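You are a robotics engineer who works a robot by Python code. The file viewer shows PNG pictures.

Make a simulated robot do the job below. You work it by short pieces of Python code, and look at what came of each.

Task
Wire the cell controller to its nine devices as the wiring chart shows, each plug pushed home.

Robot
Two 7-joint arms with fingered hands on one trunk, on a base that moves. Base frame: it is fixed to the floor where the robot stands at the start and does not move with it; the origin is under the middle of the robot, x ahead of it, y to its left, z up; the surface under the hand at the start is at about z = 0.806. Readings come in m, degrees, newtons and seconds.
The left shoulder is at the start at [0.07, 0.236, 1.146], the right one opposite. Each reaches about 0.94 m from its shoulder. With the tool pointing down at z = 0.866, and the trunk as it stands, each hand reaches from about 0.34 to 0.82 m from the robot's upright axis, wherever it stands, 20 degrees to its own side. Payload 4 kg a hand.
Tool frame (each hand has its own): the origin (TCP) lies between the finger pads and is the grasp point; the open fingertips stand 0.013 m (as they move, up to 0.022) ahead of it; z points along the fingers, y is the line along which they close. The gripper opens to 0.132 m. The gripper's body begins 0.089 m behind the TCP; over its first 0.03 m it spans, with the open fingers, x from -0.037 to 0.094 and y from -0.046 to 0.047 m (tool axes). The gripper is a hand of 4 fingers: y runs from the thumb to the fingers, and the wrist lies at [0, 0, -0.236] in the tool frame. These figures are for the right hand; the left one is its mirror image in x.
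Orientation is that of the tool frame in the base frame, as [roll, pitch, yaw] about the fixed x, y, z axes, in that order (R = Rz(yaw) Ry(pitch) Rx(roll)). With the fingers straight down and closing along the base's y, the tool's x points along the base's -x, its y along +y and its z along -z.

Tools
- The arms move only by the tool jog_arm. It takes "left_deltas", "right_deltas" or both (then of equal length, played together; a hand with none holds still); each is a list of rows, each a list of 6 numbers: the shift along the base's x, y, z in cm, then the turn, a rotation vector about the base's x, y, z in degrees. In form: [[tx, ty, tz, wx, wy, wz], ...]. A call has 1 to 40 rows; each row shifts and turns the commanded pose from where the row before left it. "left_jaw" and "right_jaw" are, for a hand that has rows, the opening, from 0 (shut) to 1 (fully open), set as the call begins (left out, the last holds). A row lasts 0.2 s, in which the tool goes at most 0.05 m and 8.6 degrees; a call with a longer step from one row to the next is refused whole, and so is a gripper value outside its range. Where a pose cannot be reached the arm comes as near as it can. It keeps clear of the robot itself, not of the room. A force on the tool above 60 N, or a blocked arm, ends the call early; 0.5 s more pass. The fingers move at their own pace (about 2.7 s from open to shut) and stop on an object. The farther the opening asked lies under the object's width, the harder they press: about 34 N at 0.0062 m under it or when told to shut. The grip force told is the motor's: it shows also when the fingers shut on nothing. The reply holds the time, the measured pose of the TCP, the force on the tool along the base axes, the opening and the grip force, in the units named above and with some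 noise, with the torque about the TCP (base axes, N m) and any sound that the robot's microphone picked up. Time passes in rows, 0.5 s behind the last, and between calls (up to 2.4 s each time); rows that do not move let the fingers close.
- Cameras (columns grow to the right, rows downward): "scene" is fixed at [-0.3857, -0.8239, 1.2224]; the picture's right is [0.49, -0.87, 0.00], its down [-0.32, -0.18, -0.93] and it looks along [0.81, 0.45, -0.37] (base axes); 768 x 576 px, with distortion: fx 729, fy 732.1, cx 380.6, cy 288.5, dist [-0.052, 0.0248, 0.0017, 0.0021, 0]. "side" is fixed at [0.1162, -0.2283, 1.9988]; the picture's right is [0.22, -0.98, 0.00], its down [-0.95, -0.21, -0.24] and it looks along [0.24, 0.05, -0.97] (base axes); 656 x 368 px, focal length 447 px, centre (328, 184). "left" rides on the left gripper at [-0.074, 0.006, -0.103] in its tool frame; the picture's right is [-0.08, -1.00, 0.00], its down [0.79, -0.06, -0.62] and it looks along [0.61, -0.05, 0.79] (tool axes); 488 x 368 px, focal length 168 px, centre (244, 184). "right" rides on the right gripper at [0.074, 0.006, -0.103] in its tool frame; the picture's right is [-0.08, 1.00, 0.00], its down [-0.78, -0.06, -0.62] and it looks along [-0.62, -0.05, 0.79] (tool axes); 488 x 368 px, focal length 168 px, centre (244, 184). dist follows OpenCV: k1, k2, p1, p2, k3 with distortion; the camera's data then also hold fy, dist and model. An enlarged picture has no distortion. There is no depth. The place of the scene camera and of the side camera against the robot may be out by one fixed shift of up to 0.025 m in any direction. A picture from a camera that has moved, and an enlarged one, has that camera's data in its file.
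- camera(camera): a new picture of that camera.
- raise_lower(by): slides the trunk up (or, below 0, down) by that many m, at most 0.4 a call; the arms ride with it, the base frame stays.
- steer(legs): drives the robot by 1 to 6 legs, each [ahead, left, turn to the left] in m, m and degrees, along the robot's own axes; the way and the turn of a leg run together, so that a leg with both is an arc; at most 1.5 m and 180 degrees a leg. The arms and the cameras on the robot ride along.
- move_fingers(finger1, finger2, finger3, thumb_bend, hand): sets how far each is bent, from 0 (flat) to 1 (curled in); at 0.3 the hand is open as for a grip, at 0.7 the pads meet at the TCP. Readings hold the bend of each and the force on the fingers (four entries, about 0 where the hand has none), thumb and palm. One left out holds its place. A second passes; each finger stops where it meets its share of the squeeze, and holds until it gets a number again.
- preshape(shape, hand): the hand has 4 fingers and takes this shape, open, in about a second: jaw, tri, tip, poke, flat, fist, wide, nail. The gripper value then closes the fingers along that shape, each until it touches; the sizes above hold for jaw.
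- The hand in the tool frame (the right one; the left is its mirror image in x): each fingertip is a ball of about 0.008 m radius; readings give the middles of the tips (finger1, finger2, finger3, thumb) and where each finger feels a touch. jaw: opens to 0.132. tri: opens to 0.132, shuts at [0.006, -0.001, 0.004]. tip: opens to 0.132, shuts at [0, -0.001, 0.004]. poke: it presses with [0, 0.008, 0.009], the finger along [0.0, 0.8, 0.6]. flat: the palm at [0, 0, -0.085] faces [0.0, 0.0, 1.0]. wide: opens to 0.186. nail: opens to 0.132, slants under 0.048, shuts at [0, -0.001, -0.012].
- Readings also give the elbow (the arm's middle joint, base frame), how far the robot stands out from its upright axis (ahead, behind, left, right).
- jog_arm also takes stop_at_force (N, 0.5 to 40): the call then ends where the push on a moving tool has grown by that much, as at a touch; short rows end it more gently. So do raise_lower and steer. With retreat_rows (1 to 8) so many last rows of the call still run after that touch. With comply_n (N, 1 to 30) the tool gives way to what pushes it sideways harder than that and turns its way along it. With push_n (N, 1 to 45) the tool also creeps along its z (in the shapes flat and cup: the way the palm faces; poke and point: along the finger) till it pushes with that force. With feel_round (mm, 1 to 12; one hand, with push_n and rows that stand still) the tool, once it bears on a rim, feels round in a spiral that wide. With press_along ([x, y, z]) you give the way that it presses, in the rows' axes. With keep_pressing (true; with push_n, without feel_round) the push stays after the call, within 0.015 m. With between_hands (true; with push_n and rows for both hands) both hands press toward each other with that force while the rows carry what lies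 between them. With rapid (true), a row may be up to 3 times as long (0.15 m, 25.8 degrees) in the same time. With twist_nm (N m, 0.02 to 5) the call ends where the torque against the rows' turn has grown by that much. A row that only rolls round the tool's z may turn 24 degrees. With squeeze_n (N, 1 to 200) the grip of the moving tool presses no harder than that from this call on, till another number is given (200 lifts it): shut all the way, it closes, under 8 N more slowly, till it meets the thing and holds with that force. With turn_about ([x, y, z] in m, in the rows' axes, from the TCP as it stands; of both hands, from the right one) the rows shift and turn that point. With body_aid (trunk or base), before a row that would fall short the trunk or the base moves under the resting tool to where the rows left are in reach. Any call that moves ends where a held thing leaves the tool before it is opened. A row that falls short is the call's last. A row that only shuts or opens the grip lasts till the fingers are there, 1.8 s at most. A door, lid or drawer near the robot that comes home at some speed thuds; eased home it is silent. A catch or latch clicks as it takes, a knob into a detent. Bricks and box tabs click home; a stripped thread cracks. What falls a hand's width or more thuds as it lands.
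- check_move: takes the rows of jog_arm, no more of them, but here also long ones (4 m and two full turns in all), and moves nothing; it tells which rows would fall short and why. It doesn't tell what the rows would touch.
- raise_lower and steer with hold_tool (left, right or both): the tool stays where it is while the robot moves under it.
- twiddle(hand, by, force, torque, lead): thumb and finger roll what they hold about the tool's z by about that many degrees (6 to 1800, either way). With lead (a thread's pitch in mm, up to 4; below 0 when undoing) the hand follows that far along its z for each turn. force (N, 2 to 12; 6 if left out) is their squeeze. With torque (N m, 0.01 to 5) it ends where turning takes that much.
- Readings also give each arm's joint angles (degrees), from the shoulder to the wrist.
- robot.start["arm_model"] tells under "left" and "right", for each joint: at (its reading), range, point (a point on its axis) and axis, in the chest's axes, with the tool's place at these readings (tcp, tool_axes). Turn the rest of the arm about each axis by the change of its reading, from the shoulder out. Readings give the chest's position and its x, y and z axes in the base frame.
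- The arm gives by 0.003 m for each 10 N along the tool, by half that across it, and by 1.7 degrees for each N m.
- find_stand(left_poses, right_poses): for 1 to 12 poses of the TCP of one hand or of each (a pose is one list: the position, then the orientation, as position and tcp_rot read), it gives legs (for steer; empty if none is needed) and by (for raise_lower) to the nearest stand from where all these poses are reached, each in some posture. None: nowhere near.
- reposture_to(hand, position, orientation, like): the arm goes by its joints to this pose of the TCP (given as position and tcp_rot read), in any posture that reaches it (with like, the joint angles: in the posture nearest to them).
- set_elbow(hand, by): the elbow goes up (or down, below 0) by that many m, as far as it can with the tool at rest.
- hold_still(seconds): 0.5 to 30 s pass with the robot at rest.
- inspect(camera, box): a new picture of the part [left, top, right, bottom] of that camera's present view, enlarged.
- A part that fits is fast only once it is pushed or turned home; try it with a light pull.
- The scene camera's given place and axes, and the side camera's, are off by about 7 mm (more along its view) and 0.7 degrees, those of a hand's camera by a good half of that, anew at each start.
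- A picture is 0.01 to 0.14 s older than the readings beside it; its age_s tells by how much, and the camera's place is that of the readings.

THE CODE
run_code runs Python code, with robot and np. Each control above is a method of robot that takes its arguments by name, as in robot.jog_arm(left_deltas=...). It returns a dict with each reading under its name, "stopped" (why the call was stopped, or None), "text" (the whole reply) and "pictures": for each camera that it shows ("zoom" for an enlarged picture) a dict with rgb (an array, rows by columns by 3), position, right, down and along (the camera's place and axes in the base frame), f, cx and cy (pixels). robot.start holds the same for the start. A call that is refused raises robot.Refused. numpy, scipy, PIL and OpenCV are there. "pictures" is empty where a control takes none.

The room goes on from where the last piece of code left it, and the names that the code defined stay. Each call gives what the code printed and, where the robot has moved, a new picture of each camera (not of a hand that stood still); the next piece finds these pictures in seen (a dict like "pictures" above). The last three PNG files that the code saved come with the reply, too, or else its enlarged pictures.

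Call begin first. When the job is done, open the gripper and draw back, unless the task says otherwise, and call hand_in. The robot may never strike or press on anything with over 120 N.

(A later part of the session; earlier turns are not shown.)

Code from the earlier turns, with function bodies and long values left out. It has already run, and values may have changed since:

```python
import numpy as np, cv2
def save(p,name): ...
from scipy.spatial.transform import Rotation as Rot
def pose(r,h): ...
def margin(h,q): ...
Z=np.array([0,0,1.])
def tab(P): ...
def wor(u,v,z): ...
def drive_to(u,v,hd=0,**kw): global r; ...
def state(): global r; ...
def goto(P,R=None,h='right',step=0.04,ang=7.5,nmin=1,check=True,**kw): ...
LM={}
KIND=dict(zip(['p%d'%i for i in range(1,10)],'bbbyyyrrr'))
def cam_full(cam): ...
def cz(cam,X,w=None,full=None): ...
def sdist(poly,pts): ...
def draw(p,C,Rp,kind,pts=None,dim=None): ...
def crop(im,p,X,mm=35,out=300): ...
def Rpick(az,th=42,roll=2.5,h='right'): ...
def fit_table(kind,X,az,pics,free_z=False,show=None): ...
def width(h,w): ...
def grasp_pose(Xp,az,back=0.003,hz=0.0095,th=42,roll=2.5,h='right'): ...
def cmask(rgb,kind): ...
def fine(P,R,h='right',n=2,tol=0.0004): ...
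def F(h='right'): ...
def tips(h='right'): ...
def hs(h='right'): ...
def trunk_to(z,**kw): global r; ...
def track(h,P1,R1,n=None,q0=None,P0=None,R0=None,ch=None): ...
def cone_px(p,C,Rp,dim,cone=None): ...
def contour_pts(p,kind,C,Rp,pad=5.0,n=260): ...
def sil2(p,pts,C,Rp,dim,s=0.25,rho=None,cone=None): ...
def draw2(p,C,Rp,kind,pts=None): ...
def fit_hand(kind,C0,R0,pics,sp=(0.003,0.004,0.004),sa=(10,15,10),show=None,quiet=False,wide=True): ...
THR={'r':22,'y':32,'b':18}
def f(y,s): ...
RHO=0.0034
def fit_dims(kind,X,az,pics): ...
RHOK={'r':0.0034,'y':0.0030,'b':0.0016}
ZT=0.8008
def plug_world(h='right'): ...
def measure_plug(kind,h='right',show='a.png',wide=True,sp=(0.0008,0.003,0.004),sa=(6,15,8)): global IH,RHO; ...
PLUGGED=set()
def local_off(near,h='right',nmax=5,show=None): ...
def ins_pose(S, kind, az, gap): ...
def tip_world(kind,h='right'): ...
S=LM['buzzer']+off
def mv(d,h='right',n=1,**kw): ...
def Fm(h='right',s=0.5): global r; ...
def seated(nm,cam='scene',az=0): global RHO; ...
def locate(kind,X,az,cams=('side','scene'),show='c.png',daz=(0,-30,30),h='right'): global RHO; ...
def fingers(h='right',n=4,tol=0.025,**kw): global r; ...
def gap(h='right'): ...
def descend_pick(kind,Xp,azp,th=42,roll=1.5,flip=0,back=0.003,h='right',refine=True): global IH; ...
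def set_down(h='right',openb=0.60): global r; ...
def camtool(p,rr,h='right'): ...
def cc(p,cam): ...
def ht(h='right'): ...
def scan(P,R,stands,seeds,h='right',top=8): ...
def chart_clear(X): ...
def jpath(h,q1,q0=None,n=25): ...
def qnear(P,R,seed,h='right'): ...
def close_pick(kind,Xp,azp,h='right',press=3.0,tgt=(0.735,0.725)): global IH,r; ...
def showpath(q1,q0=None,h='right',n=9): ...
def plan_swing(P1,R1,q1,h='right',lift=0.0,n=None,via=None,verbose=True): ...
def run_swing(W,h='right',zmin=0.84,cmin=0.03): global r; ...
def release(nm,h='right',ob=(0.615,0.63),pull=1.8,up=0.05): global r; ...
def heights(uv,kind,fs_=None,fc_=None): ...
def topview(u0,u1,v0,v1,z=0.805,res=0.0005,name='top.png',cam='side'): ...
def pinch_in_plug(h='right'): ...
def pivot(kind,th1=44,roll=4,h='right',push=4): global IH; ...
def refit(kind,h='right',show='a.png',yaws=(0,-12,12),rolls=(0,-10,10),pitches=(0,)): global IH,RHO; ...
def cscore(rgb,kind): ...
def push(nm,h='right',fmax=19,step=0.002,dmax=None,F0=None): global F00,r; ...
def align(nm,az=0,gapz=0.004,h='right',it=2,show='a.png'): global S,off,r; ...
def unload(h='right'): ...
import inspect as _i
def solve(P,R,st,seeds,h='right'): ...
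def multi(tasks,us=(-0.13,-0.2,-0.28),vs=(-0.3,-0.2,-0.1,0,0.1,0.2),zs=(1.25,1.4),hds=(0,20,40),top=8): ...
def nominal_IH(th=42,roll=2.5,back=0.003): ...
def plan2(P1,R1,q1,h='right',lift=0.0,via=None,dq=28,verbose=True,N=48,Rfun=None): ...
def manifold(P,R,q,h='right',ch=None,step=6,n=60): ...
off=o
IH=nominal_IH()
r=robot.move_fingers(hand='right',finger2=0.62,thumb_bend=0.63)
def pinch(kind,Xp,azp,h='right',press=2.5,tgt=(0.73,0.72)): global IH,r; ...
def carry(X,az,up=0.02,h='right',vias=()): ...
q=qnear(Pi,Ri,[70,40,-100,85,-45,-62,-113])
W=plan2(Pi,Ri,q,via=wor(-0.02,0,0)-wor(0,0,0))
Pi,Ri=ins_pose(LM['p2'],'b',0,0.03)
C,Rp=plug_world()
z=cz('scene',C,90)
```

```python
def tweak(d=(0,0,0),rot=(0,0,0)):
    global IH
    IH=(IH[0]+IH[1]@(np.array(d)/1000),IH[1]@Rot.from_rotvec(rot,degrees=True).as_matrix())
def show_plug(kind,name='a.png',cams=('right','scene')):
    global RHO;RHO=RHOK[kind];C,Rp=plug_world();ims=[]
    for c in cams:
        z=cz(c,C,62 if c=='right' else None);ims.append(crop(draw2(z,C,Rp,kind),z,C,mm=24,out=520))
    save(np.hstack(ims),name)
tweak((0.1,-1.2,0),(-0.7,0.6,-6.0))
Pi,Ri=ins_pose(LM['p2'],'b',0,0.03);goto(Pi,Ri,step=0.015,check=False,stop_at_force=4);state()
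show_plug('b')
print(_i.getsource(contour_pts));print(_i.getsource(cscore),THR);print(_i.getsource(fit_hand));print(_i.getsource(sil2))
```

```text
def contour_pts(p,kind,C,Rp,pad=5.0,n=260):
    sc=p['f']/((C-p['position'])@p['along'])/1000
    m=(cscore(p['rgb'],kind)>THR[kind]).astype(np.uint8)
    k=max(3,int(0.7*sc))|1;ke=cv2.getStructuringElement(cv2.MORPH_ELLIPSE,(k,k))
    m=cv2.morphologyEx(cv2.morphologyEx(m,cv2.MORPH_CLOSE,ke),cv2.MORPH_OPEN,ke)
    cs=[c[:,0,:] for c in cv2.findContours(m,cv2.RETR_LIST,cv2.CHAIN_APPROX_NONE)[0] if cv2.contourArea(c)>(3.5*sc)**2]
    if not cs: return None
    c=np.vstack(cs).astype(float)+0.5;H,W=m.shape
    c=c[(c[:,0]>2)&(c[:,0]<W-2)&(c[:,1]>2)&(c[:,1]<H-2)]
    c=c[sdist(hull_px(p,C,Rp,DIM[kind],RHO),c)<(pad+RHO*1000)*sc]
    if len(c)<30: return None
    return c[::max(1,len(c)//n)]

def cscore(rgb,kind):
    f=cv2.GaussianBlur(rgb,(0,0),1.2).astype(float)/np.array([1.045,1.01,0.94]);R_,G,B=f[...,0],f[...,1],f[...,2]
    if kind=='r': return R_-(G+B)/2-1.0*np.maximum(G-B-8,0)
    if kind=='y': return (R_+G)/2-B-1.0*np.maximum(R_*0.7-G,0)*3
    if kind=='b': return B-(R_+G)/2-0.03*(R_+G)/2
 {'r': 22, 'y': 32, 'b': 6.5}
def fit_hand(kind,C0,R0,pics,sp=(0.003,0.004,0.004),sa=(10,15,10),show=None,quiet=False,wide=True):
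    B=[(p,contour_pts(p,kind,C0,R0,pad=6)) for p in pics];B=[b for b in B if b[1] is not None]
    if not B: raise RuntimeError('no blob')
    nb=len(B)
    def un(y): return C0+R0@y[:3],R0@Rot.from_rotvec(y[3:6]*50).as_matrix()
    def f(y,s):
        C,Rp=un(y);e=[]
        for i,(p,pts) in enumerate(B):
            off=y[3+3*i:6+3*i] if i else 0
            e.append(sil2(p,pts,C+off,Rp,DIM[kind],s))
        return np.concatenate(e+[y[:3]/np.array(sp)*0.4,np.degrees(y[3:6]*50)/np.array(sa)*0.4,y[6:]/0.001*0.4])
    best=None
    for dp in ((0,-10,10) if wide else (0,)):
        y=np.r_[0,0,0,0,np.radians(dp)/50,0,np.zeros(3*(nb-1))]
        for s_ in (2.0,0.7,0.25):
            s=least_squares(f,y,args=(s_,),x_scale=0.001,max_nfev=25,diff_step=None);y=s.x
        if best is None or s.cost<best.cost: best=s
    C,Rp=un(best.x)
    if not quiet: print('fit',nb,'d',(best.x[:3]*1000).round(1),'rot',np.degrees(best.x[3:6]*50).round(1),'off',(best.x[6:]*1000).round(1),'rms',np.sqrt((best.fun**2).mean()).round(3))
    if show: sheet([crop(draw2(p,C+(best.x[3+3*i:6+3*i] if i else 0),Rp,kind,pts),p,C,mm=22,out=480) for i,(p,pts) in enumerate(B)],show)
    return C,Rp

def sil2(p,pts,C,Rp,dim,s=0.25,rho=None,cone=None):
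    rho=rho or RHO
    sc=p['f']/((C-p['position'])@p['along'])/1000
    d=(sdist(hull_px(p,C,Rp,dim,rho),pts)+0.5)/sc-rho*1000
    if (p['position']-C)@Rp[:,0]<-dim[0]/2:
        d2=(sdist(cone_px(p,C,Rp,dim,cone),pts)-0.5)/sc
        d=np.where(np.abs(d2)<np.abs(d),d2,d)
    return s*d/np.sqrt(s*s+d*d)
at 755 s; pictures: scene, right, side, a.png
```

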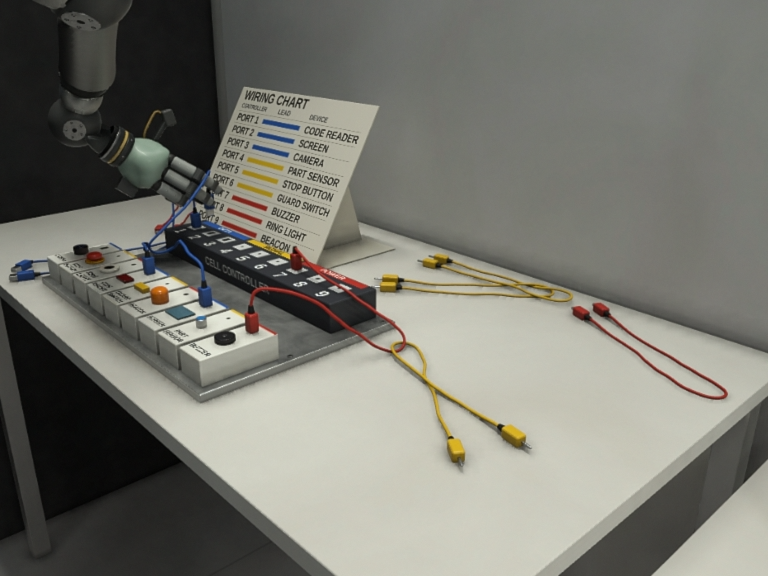

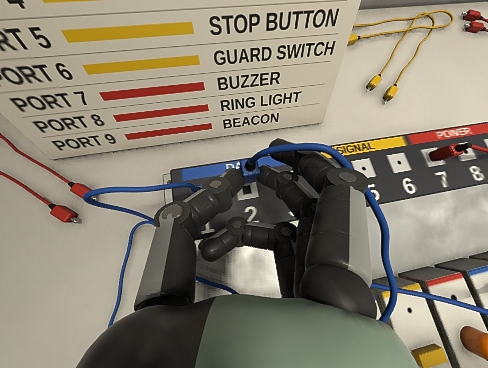

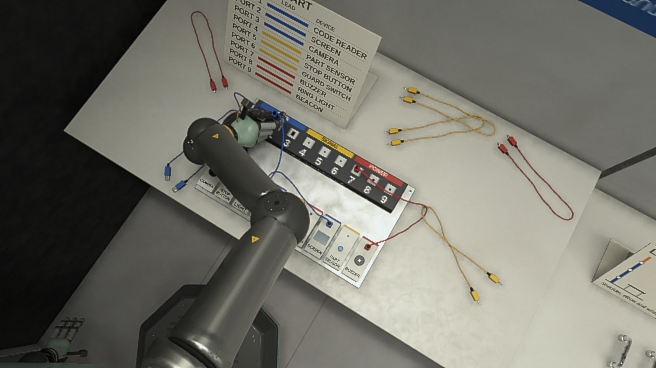

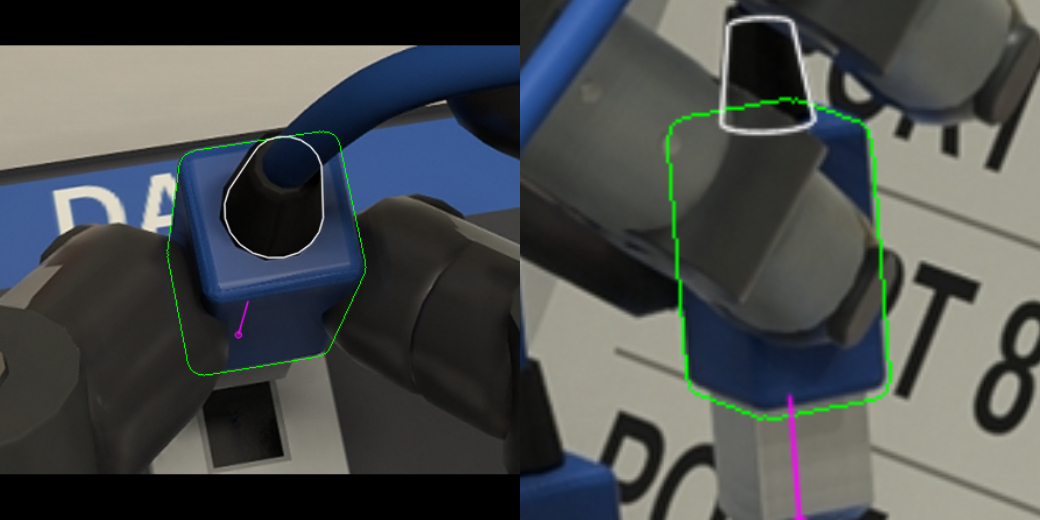

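```python
def align(nm,az=0,gapz=0.004,h='right',it=2,show='a.png',meas=True):
    global S,off,r
    kind=KIND[nm]
    for i in range(it+1):
        state()
        if i<2 and meas: measure_plug(kind,h,wide=False,show=show,sp=(0.0002,0.003,0.004))
        o=local_off(nm,h)
        if o is not None: off=o
        S=LM[nm]+off;Pi,Ri=ins_pose(S,kind,az,gapz);P,R=pose(r,h)
        e=tab(tip_world(kind,h)-S)*1000;ang=np.linalg.norm(Rot.from_matrix(Ri@R.T).as_rotvec(degrees=True))
        print('  tip-socket',e.round(1),'angle %.1f'%ang,r[h+'_mean force'],r[h+'_finger forces'])
        if (np.hypot(e[0],e[1])<0.7 and abs(e[2]-gapz*1000)<2.5 and ang<1.5) or i==it: break
        goto(Pi,Ri,h,step=0.012,check=False,stop_at_force=4)
        if r['stopped']: raise RuntimeError('touched')
    return e
e=align('p2',az=0,meas=False)
show_plug('b');save(cz('scene',LM['p2']+0.02*Z,90),'b.png');save(cz('right',LM['p1']+0.02*Z,200),'c.png')
```

```text
offset [-0.4 -0.  -0.1] ['p5', 'p6', 'guard'] rms 0.20
  tip-socket [ 2.5  1.6 29.7] angle 0.3 [-0.04, -0.07, 0.08] [0.0, 15.1, 0.0, 0.0, 15.0, 0.1]
offset [-0.7 -0.2 -0.9] ['p5', 'p6'] rms 0.03
  tip-socket [-0.2 -0.3  4.9] angle 0.3 [-0.37, -0.02, -0.28] [0.1, 15.0, 0.0, 0.1, 15.1, 0.0]
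at 758 s; pictures: scene, right, side, a.png, b.png, c.png
```

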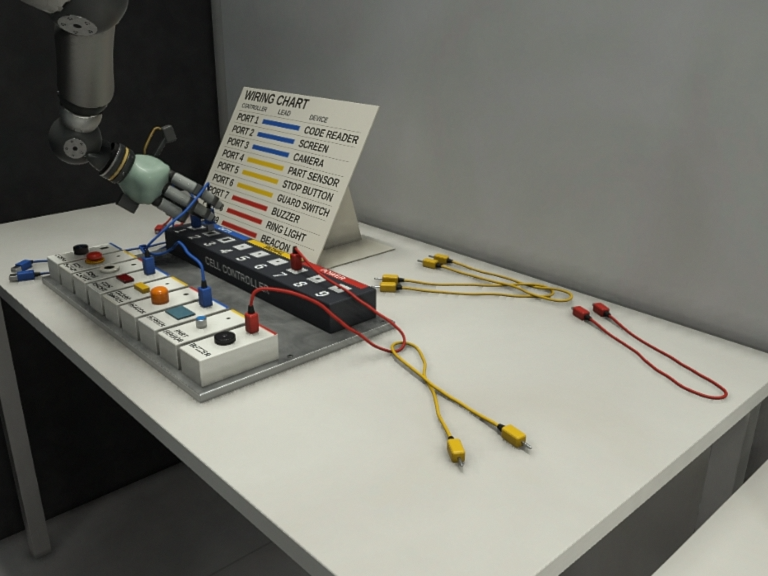

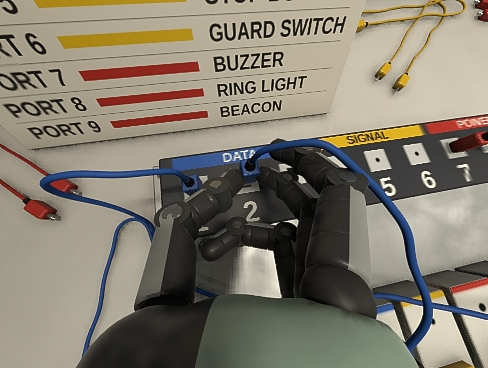

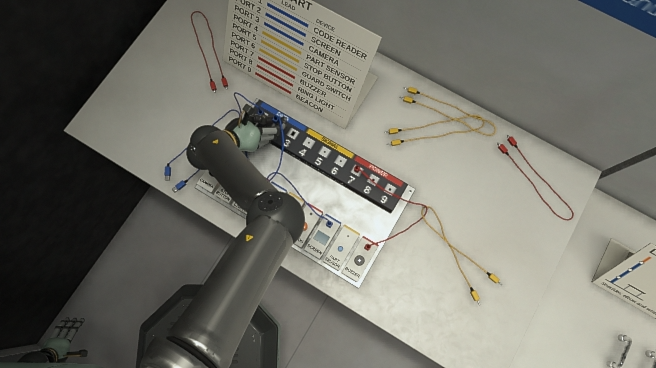

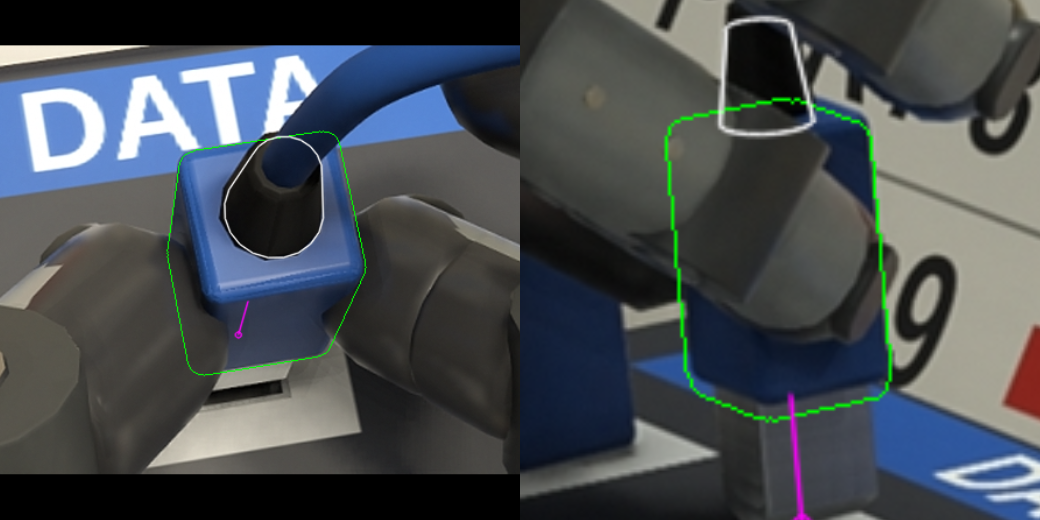

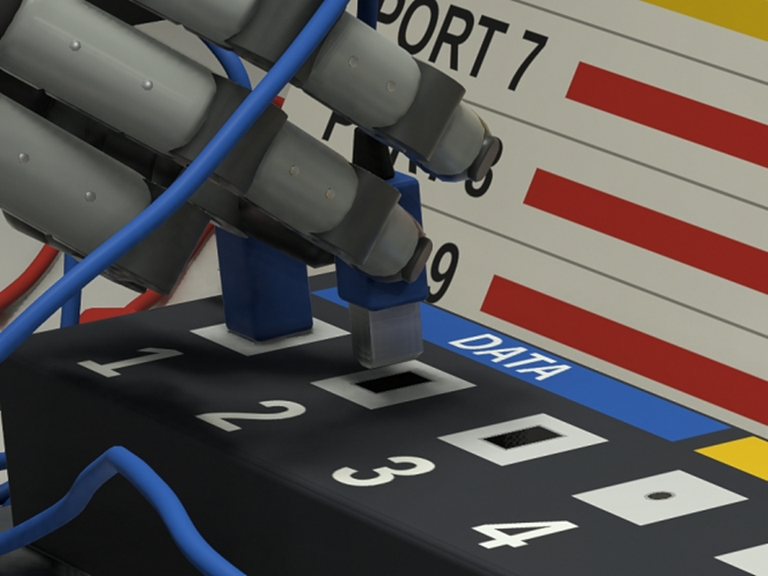

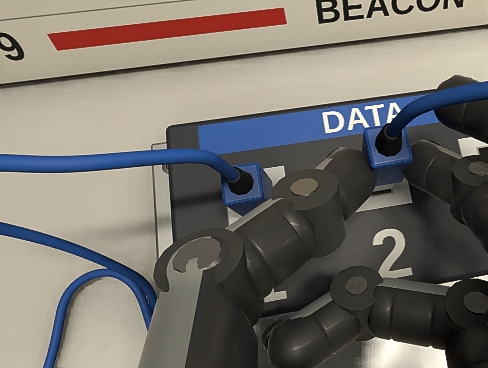

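```python
ok=push('p2')
save(cz('scene',LM['p2']+0.02*Z,90),'b.png')
```

```text
d -3.1 [0.2 0.2 0.1] [0.0, 15.0, 0.2, 0.0, 15.0, 0.0] gap 10.6
  d -2.0 [ 0.1  0.3 -0.2] [0.1, 14.9, 0.1, 0.0, 15.1, 0.0] gap 10.6
  d -0.2 [-0.1  0.3  0. ] [0.1, 15.0, 0.0, 0.0, 15.0, 0.0] gap 10.6
  d 2.6 [0.1 1.7 1.8] [0.0, 15.1, 0.0, 0.0, 16.2, 0.0] gap 10.6
  d 2.6 [0.1 2.1 2.2] [0.0, 15.0, 0.1, 0.0, 16.8, 0.0] gap 10.6
  d 3.5 [-0.7  2.2  3.3] [0.0, 15.1, 0.1, 0.0, 17.2, 0.0] gap 10.6
  d 6.0 [-0.8  1.9  3.8] [0.1, 15.0, 0.0, 0.1, 16.9, 0.0] gap 10.6
  d 7.6 [-1.1  1.5  6.6] [0.0, 15.4, 0.1, 0.0, 16.8, 0.1] gap 10.6
  d 9.0 [-1.9  1.1  8.3] [0.1, 15.8, 0.1, 0.1, 16.8, 0.0] gap 10.6
  d 9.3 [-2.5  1.  11.4] [0.0, 16.4, 0.1, 0.1, 17.6, 0.0] gap 10.6
  d 9.7 [-2.8  1.7 12.8] [0.0, 16.8, 0.0, 0.1, 17.8, 0.0] gap 10.6
  d 11.4 [-0.7  1.9 11. ] [0.0, 16.2, 0.0, 0.0, 18.3, 0.0] gap 10.6
>> heard: snap
  d 14.3 [-2.   0.8 13.7] [0.0, 17.0, 0.0, 0.1, 17.4, 0.1] gap 10.6
SNAP
at 772 s; pictures: scene, right, side, b.png
```

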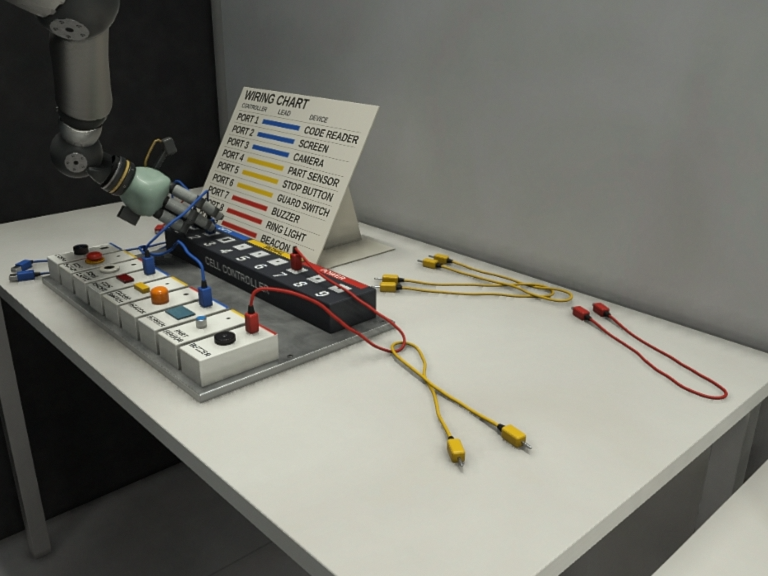

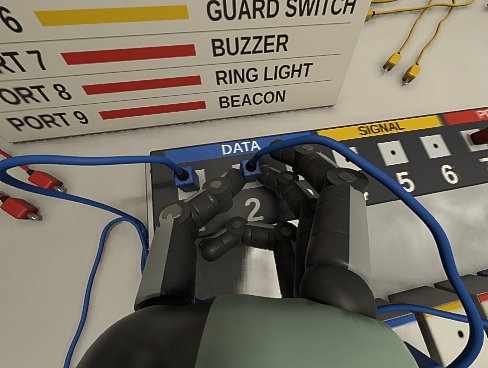

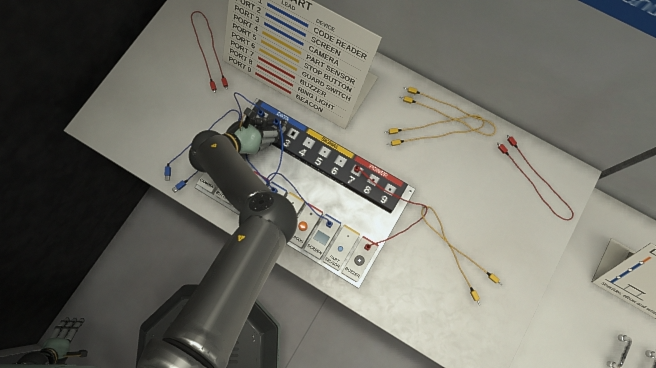

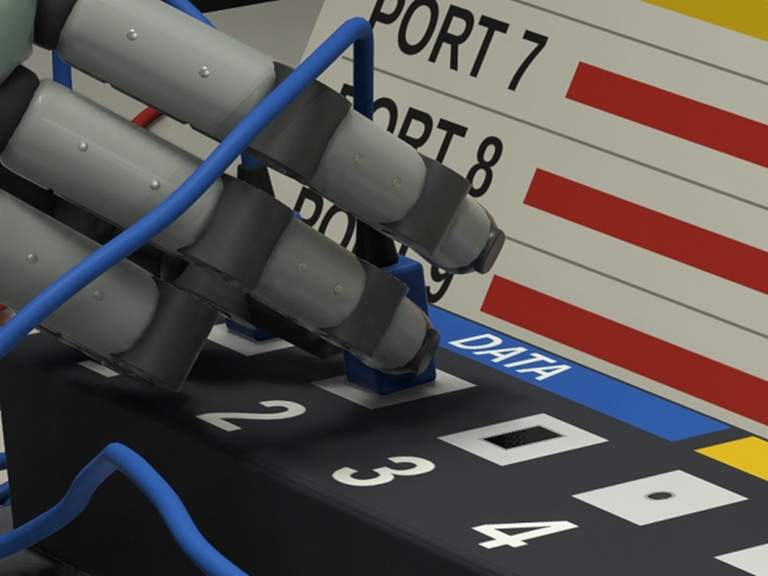

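```python
def let_go(nm,h='right',pull=1.5,db=0.05,back=0.035):
    global r
    z0=r[h+'_position'][2]
    for i in range(10):
        f_=(Fm(h)-F00)[2]
        if f_<-pull: break
        mv(float(np.clip((f_+pull)/2500,0.0012,0.003))*Z,h)
    print('pull %.1f N after %.1f mm'%(f_,(r[h+'_position'][2]-z0)*1000),r[h+'_finger forces'])
    if f_>-pull: raise RuntimeError('no hold')
    mv(-0.001*Z,h)
    b=r[h+'_bend']
    r=robot.move_fingers(hand=h,finger2=round(b[1]-db,3),thumb_bend=round(b[3]-db,3));print('gap',round(gap(h),4),r[h+'_finger forces'],r[h+'_bend'])
    P,R=pose(r,h)
    mv(-back*R[:,2],h,n=4,stop_at_force=4);print(F(h),r['stopped'])
    if r['stopped']: raise RuntimeError('snag')
    PLUGGED.add(nm)
let_go('p2')
mv(wor(-0.03,0.008,0.008)-wor(0,0,0),n=3,stop_at_force=3)
save(cz('scene',LM['p2']+0.02*Z,140),'b.png')
```

```text
pull -1.9 N after 1.4 mm [0.0, 14.8, 0.0, 0.1, 15.5, 0.0]
gap 0.0293 [0.0, 0.0, 0.0, 0.1, 0.1, 0.1] [0.57, 0.57, 1.0, 0.66]
[-0.6 -0.1  0.2] None
at 782 s; pictures: scene, right, side, b.png
```

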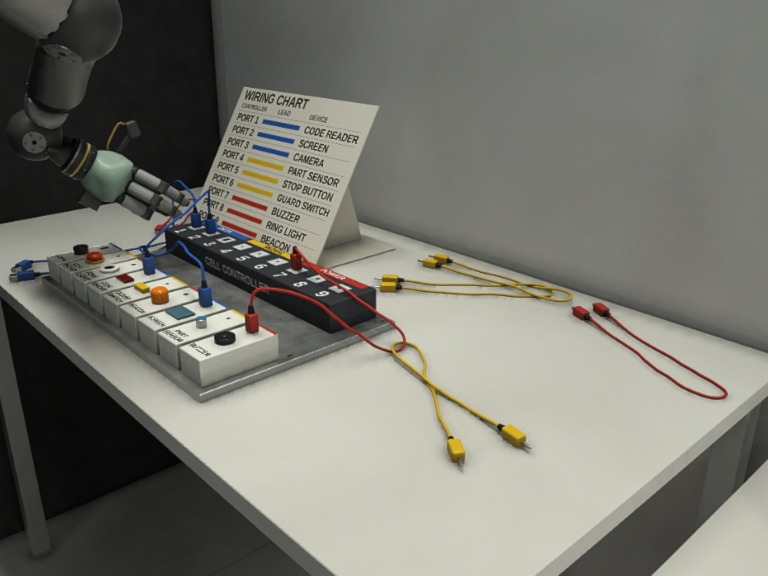

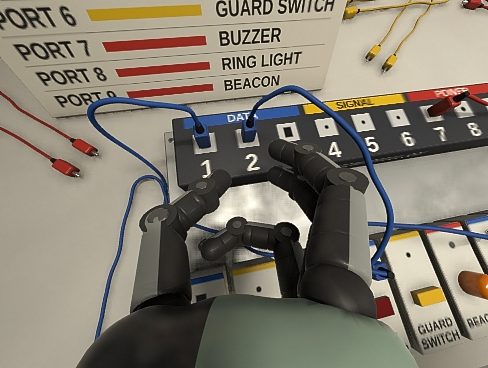

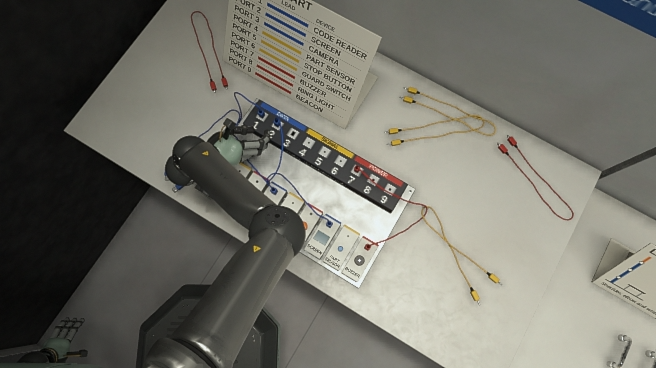

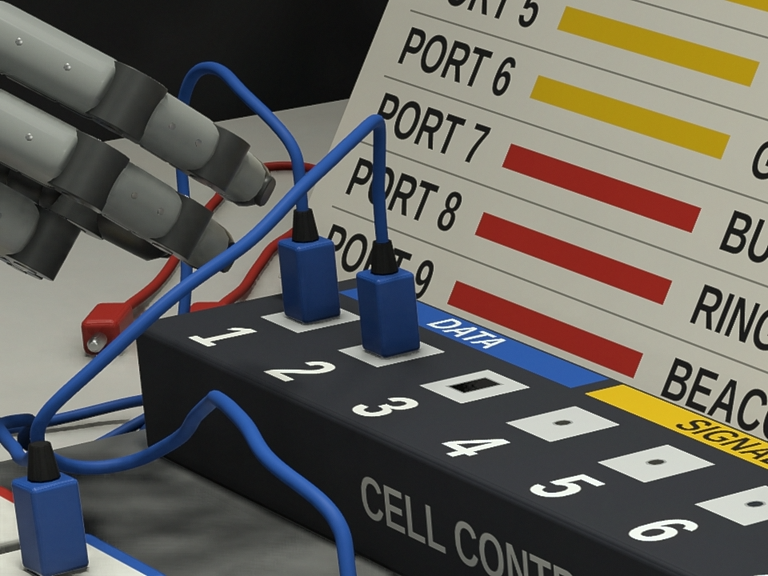

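```python
mv(wor(-0.01,0.02,0.04)-wor(0,0,0),n=3,stop_at_force=3)
mv(wor(0,0.0,0.06)-wor(0,0,0),n=3)
print(r['right_joint angles'])
p=cam_full('right');save(cv2.resize(p['rgb'],None,fx=2,fy=2),'a.png')
XB1,aB1=locate('b',wor(0.226,0.333,0.808),165,show='b.png')
XB2,aB2=locate('b',wor(0.238,0.388,0.808),-147,show='c.png')
```

```text
[37.9, 23.2, -45.2, 89.7, -70.9, -101.1, -130.4]
plug b 2 [0.2258 0.3319 0.8075] 159.7 rms 0.209
plug b 2 [0.2397 0.3855 0.808 ] -148.8 rms 0.231
at 785 s; pictures: scene, right, side, a.png, b.png, c.png
```

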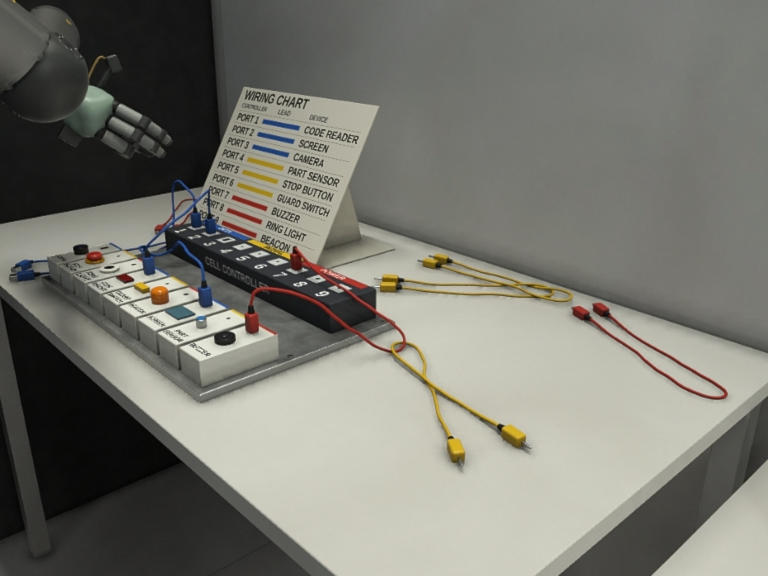

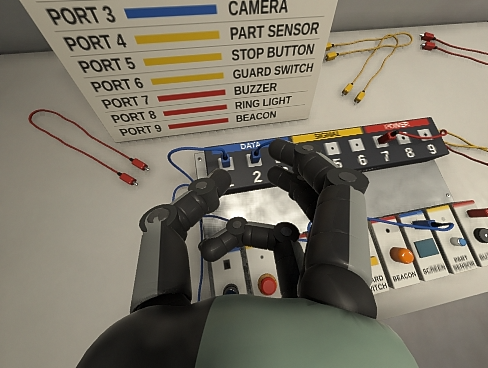

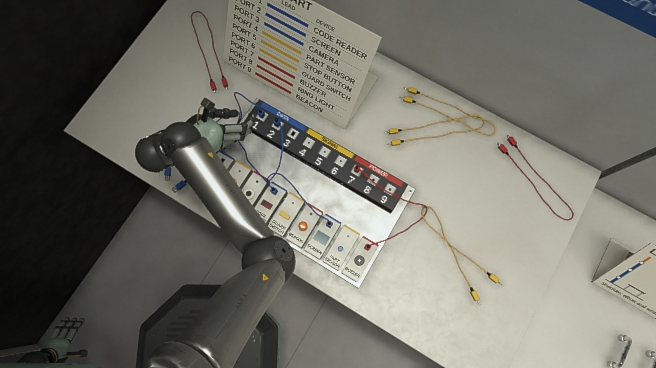

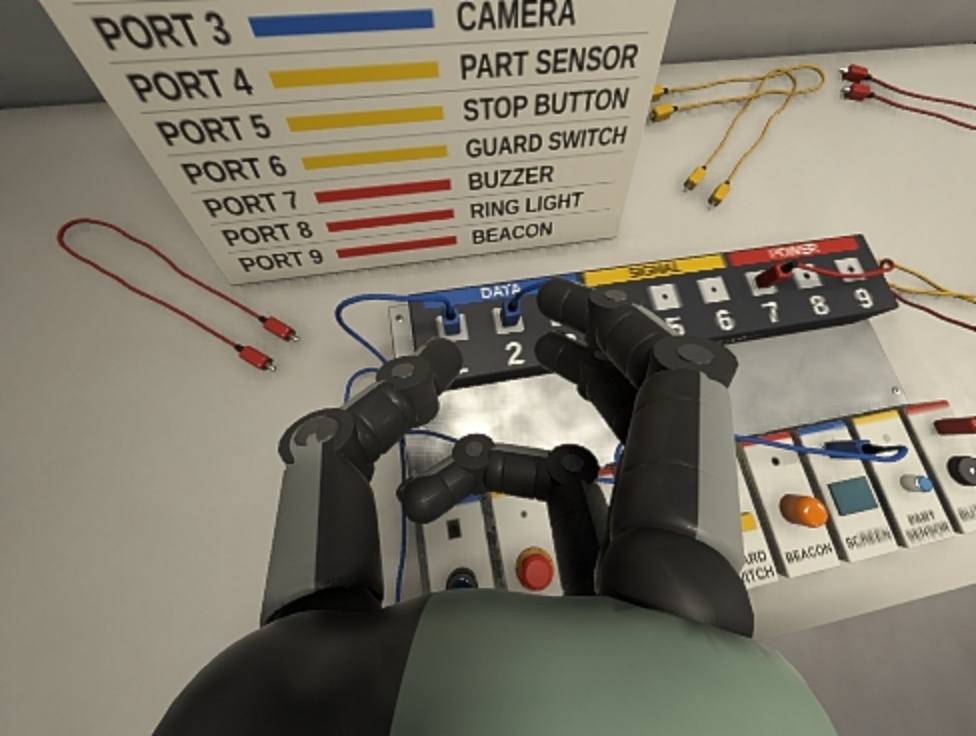

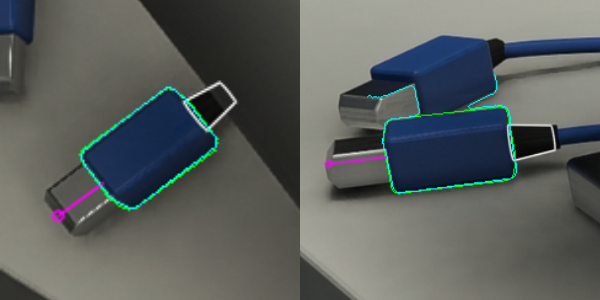

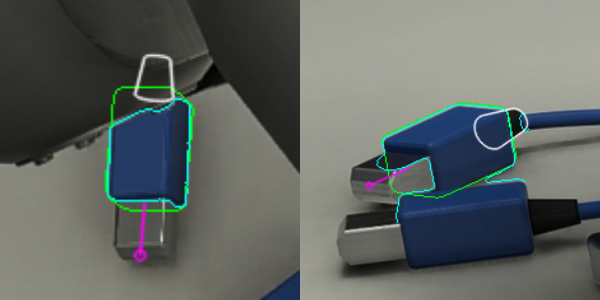

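```python
XB2=wor(0.238,0.388,ZT+0.007);aB2=-147
TB2,tB2=wor(0.41,0.54,ZT+0.007),103
TB1,tB1=wor(0.325,0.47,ZT+0.007),100
def top(X,az,th=0): return grasp_pose(X,az,0,0.0105,th,0)
IH=nominal_IH()
sd=[np.array(s,float) for s in([30,30,-20,70,-40,-75,0],[50,50,-80,80,-45,-20,0],[50,50,-80,80,-45,-20,90],[50,50,-80,80,-45,-20,-90])]
for flip in (0,180):
    print('flip',flip)
    o=multi([top(XB2,aB2+flip)+(sd,),top(TB2,tB2+flip)+(sd,),top(XB1,aB1+flip)+(sd,),top(TB1,tB1+flip)+(sd,)],us=(-0.15,-0.25),vs=(0.1,0.2,0.3),zs=(1.42,),hds=(20,40,60),top=4)
print('picks')
o=multi([grasp_pose(TB1,tB1)+(['p80','p90b','p90c'],),grasp_pose(TB2,tB2)+(['p80','p90b','p90c'],),ins_pose(LM['camera'],'b',90,0)+(['ins90'],),ins_pose(LM['p3'],'b',90,0)+(['ins90'],)],us=(-0.15,-0.25),vs=(0.0,0.1,0.2,0.3),zs=(1.3,1.42),hds=(20,40,60),top=6)
```

```text
flip 0
27 (-0.25, 0.3, 1.42, 60) [44, 69, -93, 104, -47, -25, -127] [60, 44, -95, 51, -57, -1, -36] [25, 75, -77, 110, -43, -28, -80] [52, 59, -90, 83, -54, -14, -21]
26 (-0.15, 0.3, 1.42, 60) [35, 63, -87, 114, -51, -39, -117] [57, 49, -93, 75, -57, -13, -20] [-11, 63, -41, 118, -53, -47, -80] [48, 57, -90, 97, -56, -25, -8]
24 (-0.15, 0.2, 1.42, 60) [51, 49, -96, 103, -58, -32, -107] [62, 31, -96, 51, -60, -6, -23] [44, 56, -94, 111, -55, -37, -56] [57, 43, -94, 82, -60, -19, -5]
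22 (-0.15, 0.3, 1.42, 40) [55, 40, -102, 103, -60, -33, -117] [64, 16, -98, 48, -62, -8, -32] [44, 49, -93, 110, -60, -39, -69] [60, 31, -98, 81, -62, -21, -14]
flip 180
26 (-0.25, 0.2, 1.42, 60) [47, 55, -86, 93, -58, -24, 57] [38, 12, 11, 36, -9, -75, 39] [35, 62, -76, 101, -57, -29, 107] [14, 5, 17, 74, -15, -88, 47]
17 (-0.25, 0.3, 1.42, 60) [35, 68, -82, 104, -50, -27, 51] [21, 12, 24, 60, -21, -84, 41] [17, 74, -68, 109, -45, -29, 99] [28, 55, -51, 79, -67, -27, 147]
16 (-0.15, 0.2, 1.42, 40) [57, 25, -98, 87, -65, -28, 65] [47, -7, -14, 22, -16, -68, 57] [49, 34, -91, 97, -68, -36, 117] [31, 5, -26, 56, -68, -71, 118]
15 (-0.15, 0.1, 1.42, 60) [55, 36, -93, 87, -64, -26, 72] [45, 3, 1, 27, -3, -71, 47] [44, 43, -83, 96, -66, -34, 125] [30, 14, -15, 55, -69, -69, 125]
picks
38 (-0.15, 0.2, 1.42, 40) [36, 39, -74, 77, -26, -2, -47] [49, 22, -78, 41, -35, 16, -53] [-25, 51, -7, 105, -34, -2, 118] [-11, 62, -9, 73, -46, 25, 111]
29 (-0.25, 0.2, 1.3, 40) [51, 47, -73, 80, -39, 5, -39] [65, 25, -85, 36, -44, 27, -49] [-16, 59, 6, 106, -51, 2, 132] [19, 73, -29, 64, -55, 33, 117]
25 (-0.15, 0.3, 1.3, 20) [51, 38, -80, 92, -42, -2, -41] [61, 20, -83, 60, -47, 12, -49] [0, 62, -18, 113, -51, 3, 130] [41, 66, -52, 73, -59, 30, 114]
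25 (-0.25, 0.2, 1.42, 60) [25, 61, -69, 75, -15, 12, -38] [43, 43, -72, 37, -31, 30, -51] [-41, 36, 32, 92, -51, 6, 108] [-27, 64, 6, 45, -48, 46, 104]
24 (-0.15, 0.1, 1.3, 40) [50, 34, -75, 83, -37, -9, -32] [62, 17, -79, 45, -42, 11, -42] [-9, 48, -6, 120, -50, -19, 137] [-7, 64, 0, 95, -53, 10, 129]
24 (-0.15, 0.1, 1.42, 60) [29, 50, -69, 80, -16, -4, -36] [42, 37, -69, 48, -29, 13, -45] [-42, 37, 13, 109, -31, -8, 117] [-38, 44, 32, 81, -53, 14, 108]
at 785 s; pictures: none, as the robot has not moved
```

```python
mv(wor(-0.04,-0.04,0.03)-wor(0,0,0),n=3)
drive_to(-0.16,0.21,58);trunk_to(1.42)
print(tab(r['right_position']),r['right_joint angles'],r['stands out'])
XB2,aB2=locate('b',XB2,aB2,show='b.png')
XB1,aB1=locate('b',XB1,aB1,show='c.png')
Pt,Rt=top(XB2,aB2);Ph=Pt+0.10*Z
q=qnear(Ph,Rt,[51,49,-96,103,-58,-32,-107]);print(q.round(),margin('right',q))
W=plan2(Ph,Rt,q,lift=0.03)
```

```text
base [-0.1642  0.2105  0.    ] 58.4 None
trunk 1.4185 None
[0.3648 0.5679 1.0532] [23.8, 23.7, -31.7, 107.6, -64.0, -110.0, -146.7] [0.61, 0.288, 0.392, 0.437]
plug b 1 [0.2398 0.3856 0.8079] -149.0 rms 0.224
plug b 1 [0.2255 0.3307 0.8079] 159.6 rms 0.199
[  69.   55. -103.  119.  -68.  -25.  -92.] 15.92138931024968
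  [   8    5   -4  117  -69 -110 -167] [0.321 0.525 1.035] zmin 1.001 chart 0.134 dev 0.017 [ 0.56  0.2  -0.81]
  [   5  -18   23  121  -79 -110 -167] [0.308 0.477 1.006] zmin 0.983 chart 0.174 dev 0.015 [ 0.35  0.19 -0.92]
  [   3  -18   50  129  -79 -108 -167] [0.383 0.303 0.989] zmin 0.970 chart 0.218 dev 0.011 [ 0.39 -0.02 -0.92]
  [   6  -18   59  134  -79 -103 -167] [0.24  0.385 0.915] zmin 0.970 chart 0.235 dev 0.001 [ 0.  0. -1.]
roll -7 rest 162 zmin 0.970 chart 0.134 margin 5
at 791 s; pictures: scene, right, left, side, b.png, c.png
```

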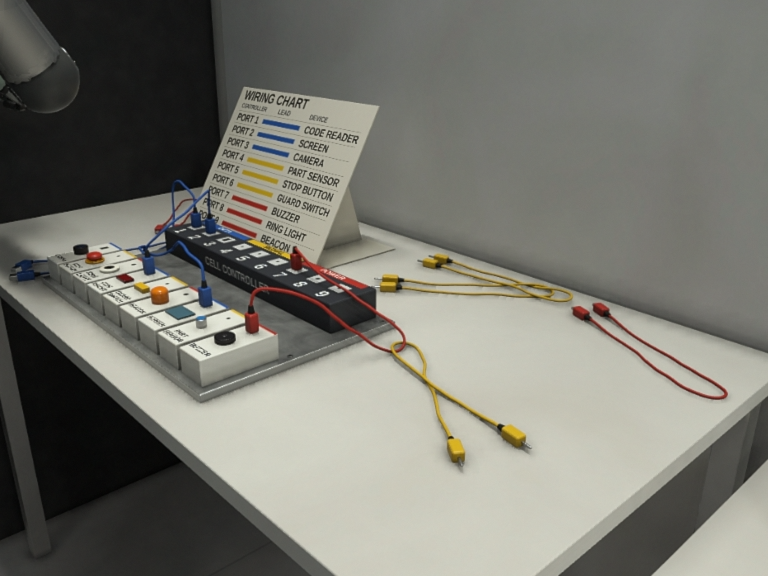

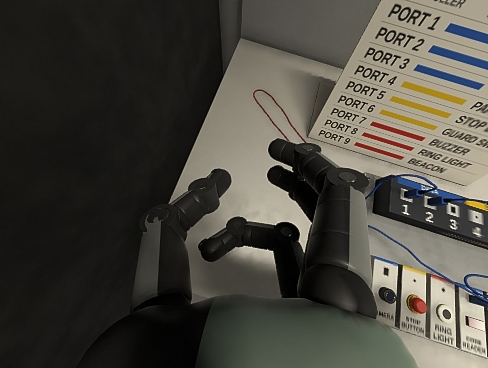

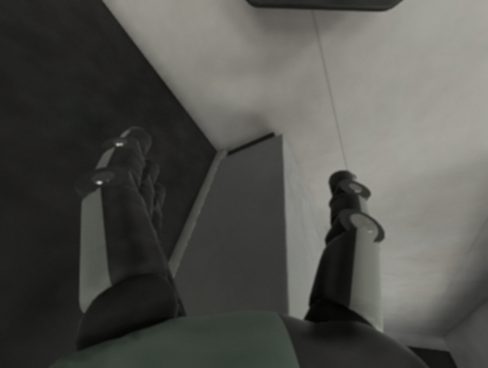

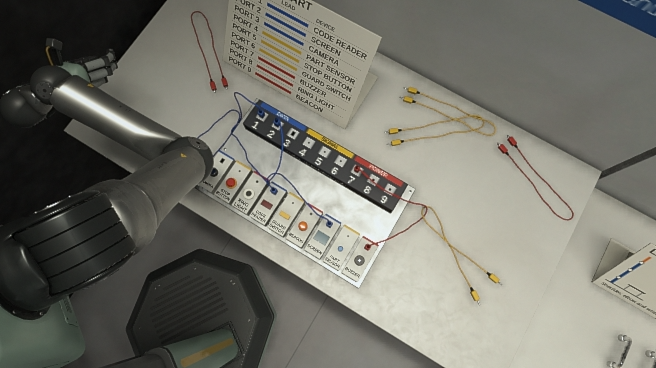

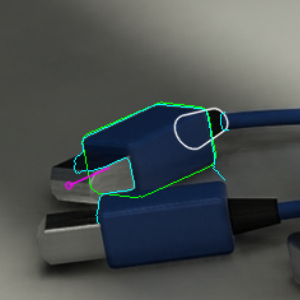

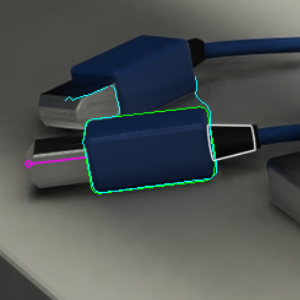

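```python
showpath(q)
W=plan_swing(Ph,Rt,q,lift=0.03)
```

```text
[0.363 0.565 1.054] zmin 1.038 chart 0.134 tool z [ 0.77  0.2  -0.6 ]
  [0.331 0.603 1.055] zmin 1.041 chart 0.099 tool z [ 0.69  0.37 -0.62]
  [0.299 0.622 1.044] zmin 1.023 chart 0.084 tool z [ 0.59  0.48 -0.65]
  [0.271 0.622 1.025] zmin 1.000 chart 0.090 tool z [ 0.47  0.53 -0.7 ]
  [0.252 0.603 0.998] zmin 0.972 chart 0.112 tool z [ 0.36  0.52 -0.78]
  [0.241 0.567 0.97 ] zmin 0.946 chart 0.149 tool z [ 0.26  0.44 -0.86]
  [0.238 0.516 0.944] zmin 0.926 chart 0.198 tool z [ 0.17  0.32 -0.93]
  [0.239 0.454 0.925] zmin 0.912 chart 0.257 tool z [ 0.09  0.17 -0.98]
  [0.24  0.385 0.915] zmin 0.902 chart 0.300 tool z [ 0. -0. -1.]
  [  27.   48.  -47.  125.  -66.  -84. -126.] [0.334 0.522 1.04 ] zmin 1.020 chart 0.134 dev 0.018 [ 0.59  0.48 -0.65]
  [  37.   65.  -65.  132.  -51.  -62. -129.] [0.303 0.476 1.014] zmin 0.989 chart 0.185 dev 0.005 [ 0.36  0.51 -0.78]
  [  56.   64.  -84.  129.  -63.  -45. -111.] [0.271 0.431 0.971] zmin 0.953 chart 0.239 dev 0.009 [ 0.17  0.32 -0.93]
  [  69.   55. -103.  119.  -68.  -25.  -92.] [0.24  0.385 0.915] zmin 0.902 chart 0.284 dev 0.010 [ 0.  0. -1.]
at 791 s; pictures: none, as the robot has not moved
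```

```python
run_swing(W)
fingers(finger1=0,finger3=1.0,finger2=0.62,thumb_bend=0.63);print(r['right_bend'],gap())
XB2,aB2=locate('b',XB2,aB2,cams=('right',),show='b.png',daz=(0,))
XB1,aB1=locate('b',XB1,aB1,cams=('right',),show='c.png',daz=(0,))
XB2,aB2=descend_pick('b',XB2,aB2,th=0,roll=0,back=0.0)
print(r['right_joint angles'])
```

```text
swung [66.7, 54.8, -100.7, 119.0, -69.4, -25.8, -92.2] [0.0, 0.0, 0.0, 0.1, 0.0, 0.1]
[0.0, 0.62, 1.0, 0.63] 0.025100608268004983
plug b 1 [0.2403 0.3851 0.8079] -146.0 rms 0.148
plug b 1 [0.2265 0.331  0.8079] 161.0 rms 0.146
plug b 1 [0.2386 0.3849 0.8079] -146.3 rms 0.179
hand cam shift [-1.7 -0.2  0. ]
down [ 0.3 -0.2 -0.5] [0.0, 0.1, 0.0, 0.0, 0.0, 0.1] [0.8317 0.8165 0.8647 0.8165]
[57.2, 50.1, -103.8, 104.9, -54.9, -29.3, -108.1]
at 802 s; pictures: scene, right, side, b.png, c.png, a.png
```

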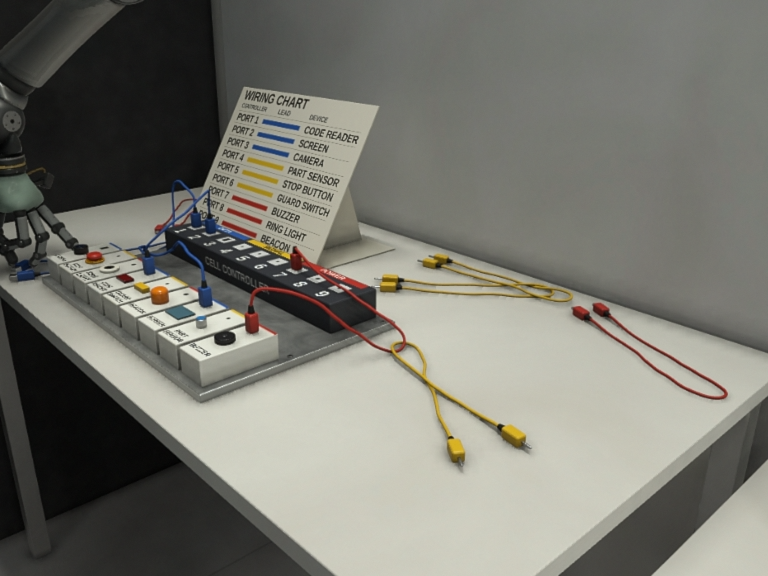

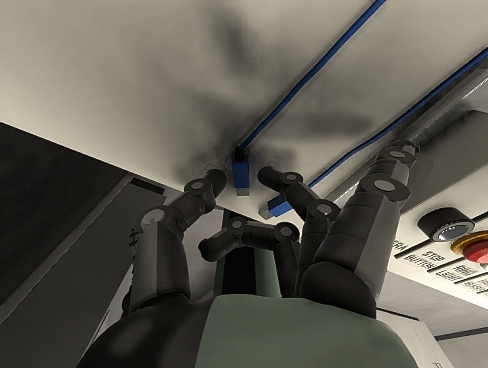

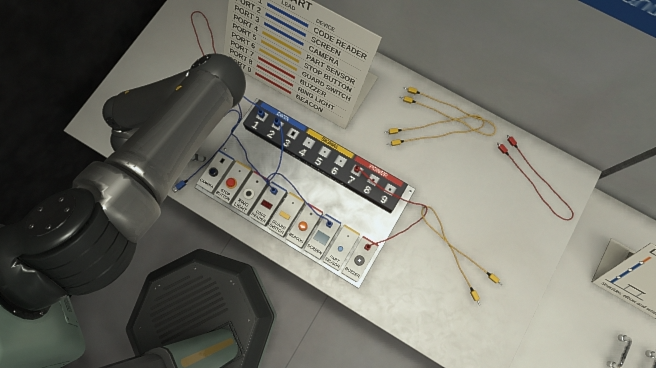

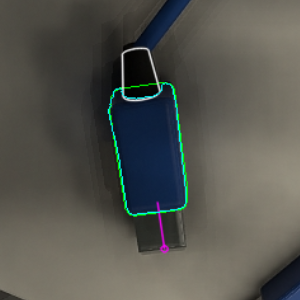

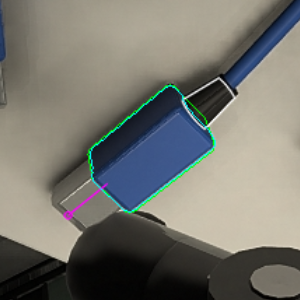

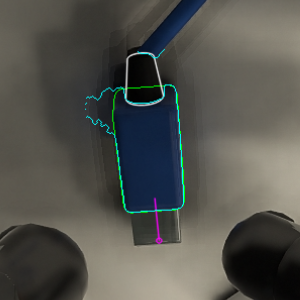

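```python
pinch('b',XB2,aB2)
carry(wor(0.405,0.545,0),106,up=0.015,vias=[(wor(0.275,0.455,0),165,0.015),(wor(0.335,0.51,0),132,0.015)])
set_down()
print(r['right_joint angles'])
XB2,aB2=locate('b',wor(0.405,0.545,0.808),106,cams=('right',),show='b.png')
p=cam_full('right');save(cv2.resize(p['rgb'],None,fx=2,fy=2),'a.png')
```

```text
!! stopped in row 8 (right hand): the force on the tool changed by as much as was asked; the commanded pose now lies on the row's line, as far along as the tool got []
touch [ 0.1  0.3 -0.2] [0.1, 0.1, 0.1, 0.0, 0.0, 0.1] [0.025  0.0087 0.058  0.0112]
grip [0.0, 27.7, 0.0, 0.0, 20.6, 0.0] gap 9.6
carry [0.2763 0.4534 0.8311] [ 0.1 -0.3 -0.1] [0.1, 17.3, 0.0, 0.1, 17.2, 0.0]
carry [0.3394 0.5108 0.8322] [0.  1.2 0. ] [0.1, 17.5, 0.0, 0.0, 17.4, 0.1]
carry [0.4077 0.5425 0.8333] [-0.4  0.5 -0.4] [0.0, 17.6, 0.0, 0.1, 17.7, 0.0]
!! stopped in row 6 (right hand): the force on the tool changed by as much as was asked; the commanded pose now lies on the row's line, as far along as the tool got []
[63.3, 37.5, -78.9, 64.7, -75.5, -16.6, -24.7]
plug b 1 [0.396  0.5458 0.8079] 80.9 rms 0.164
at 818 s; pictures: scene, right, side, b.png, a.png
```

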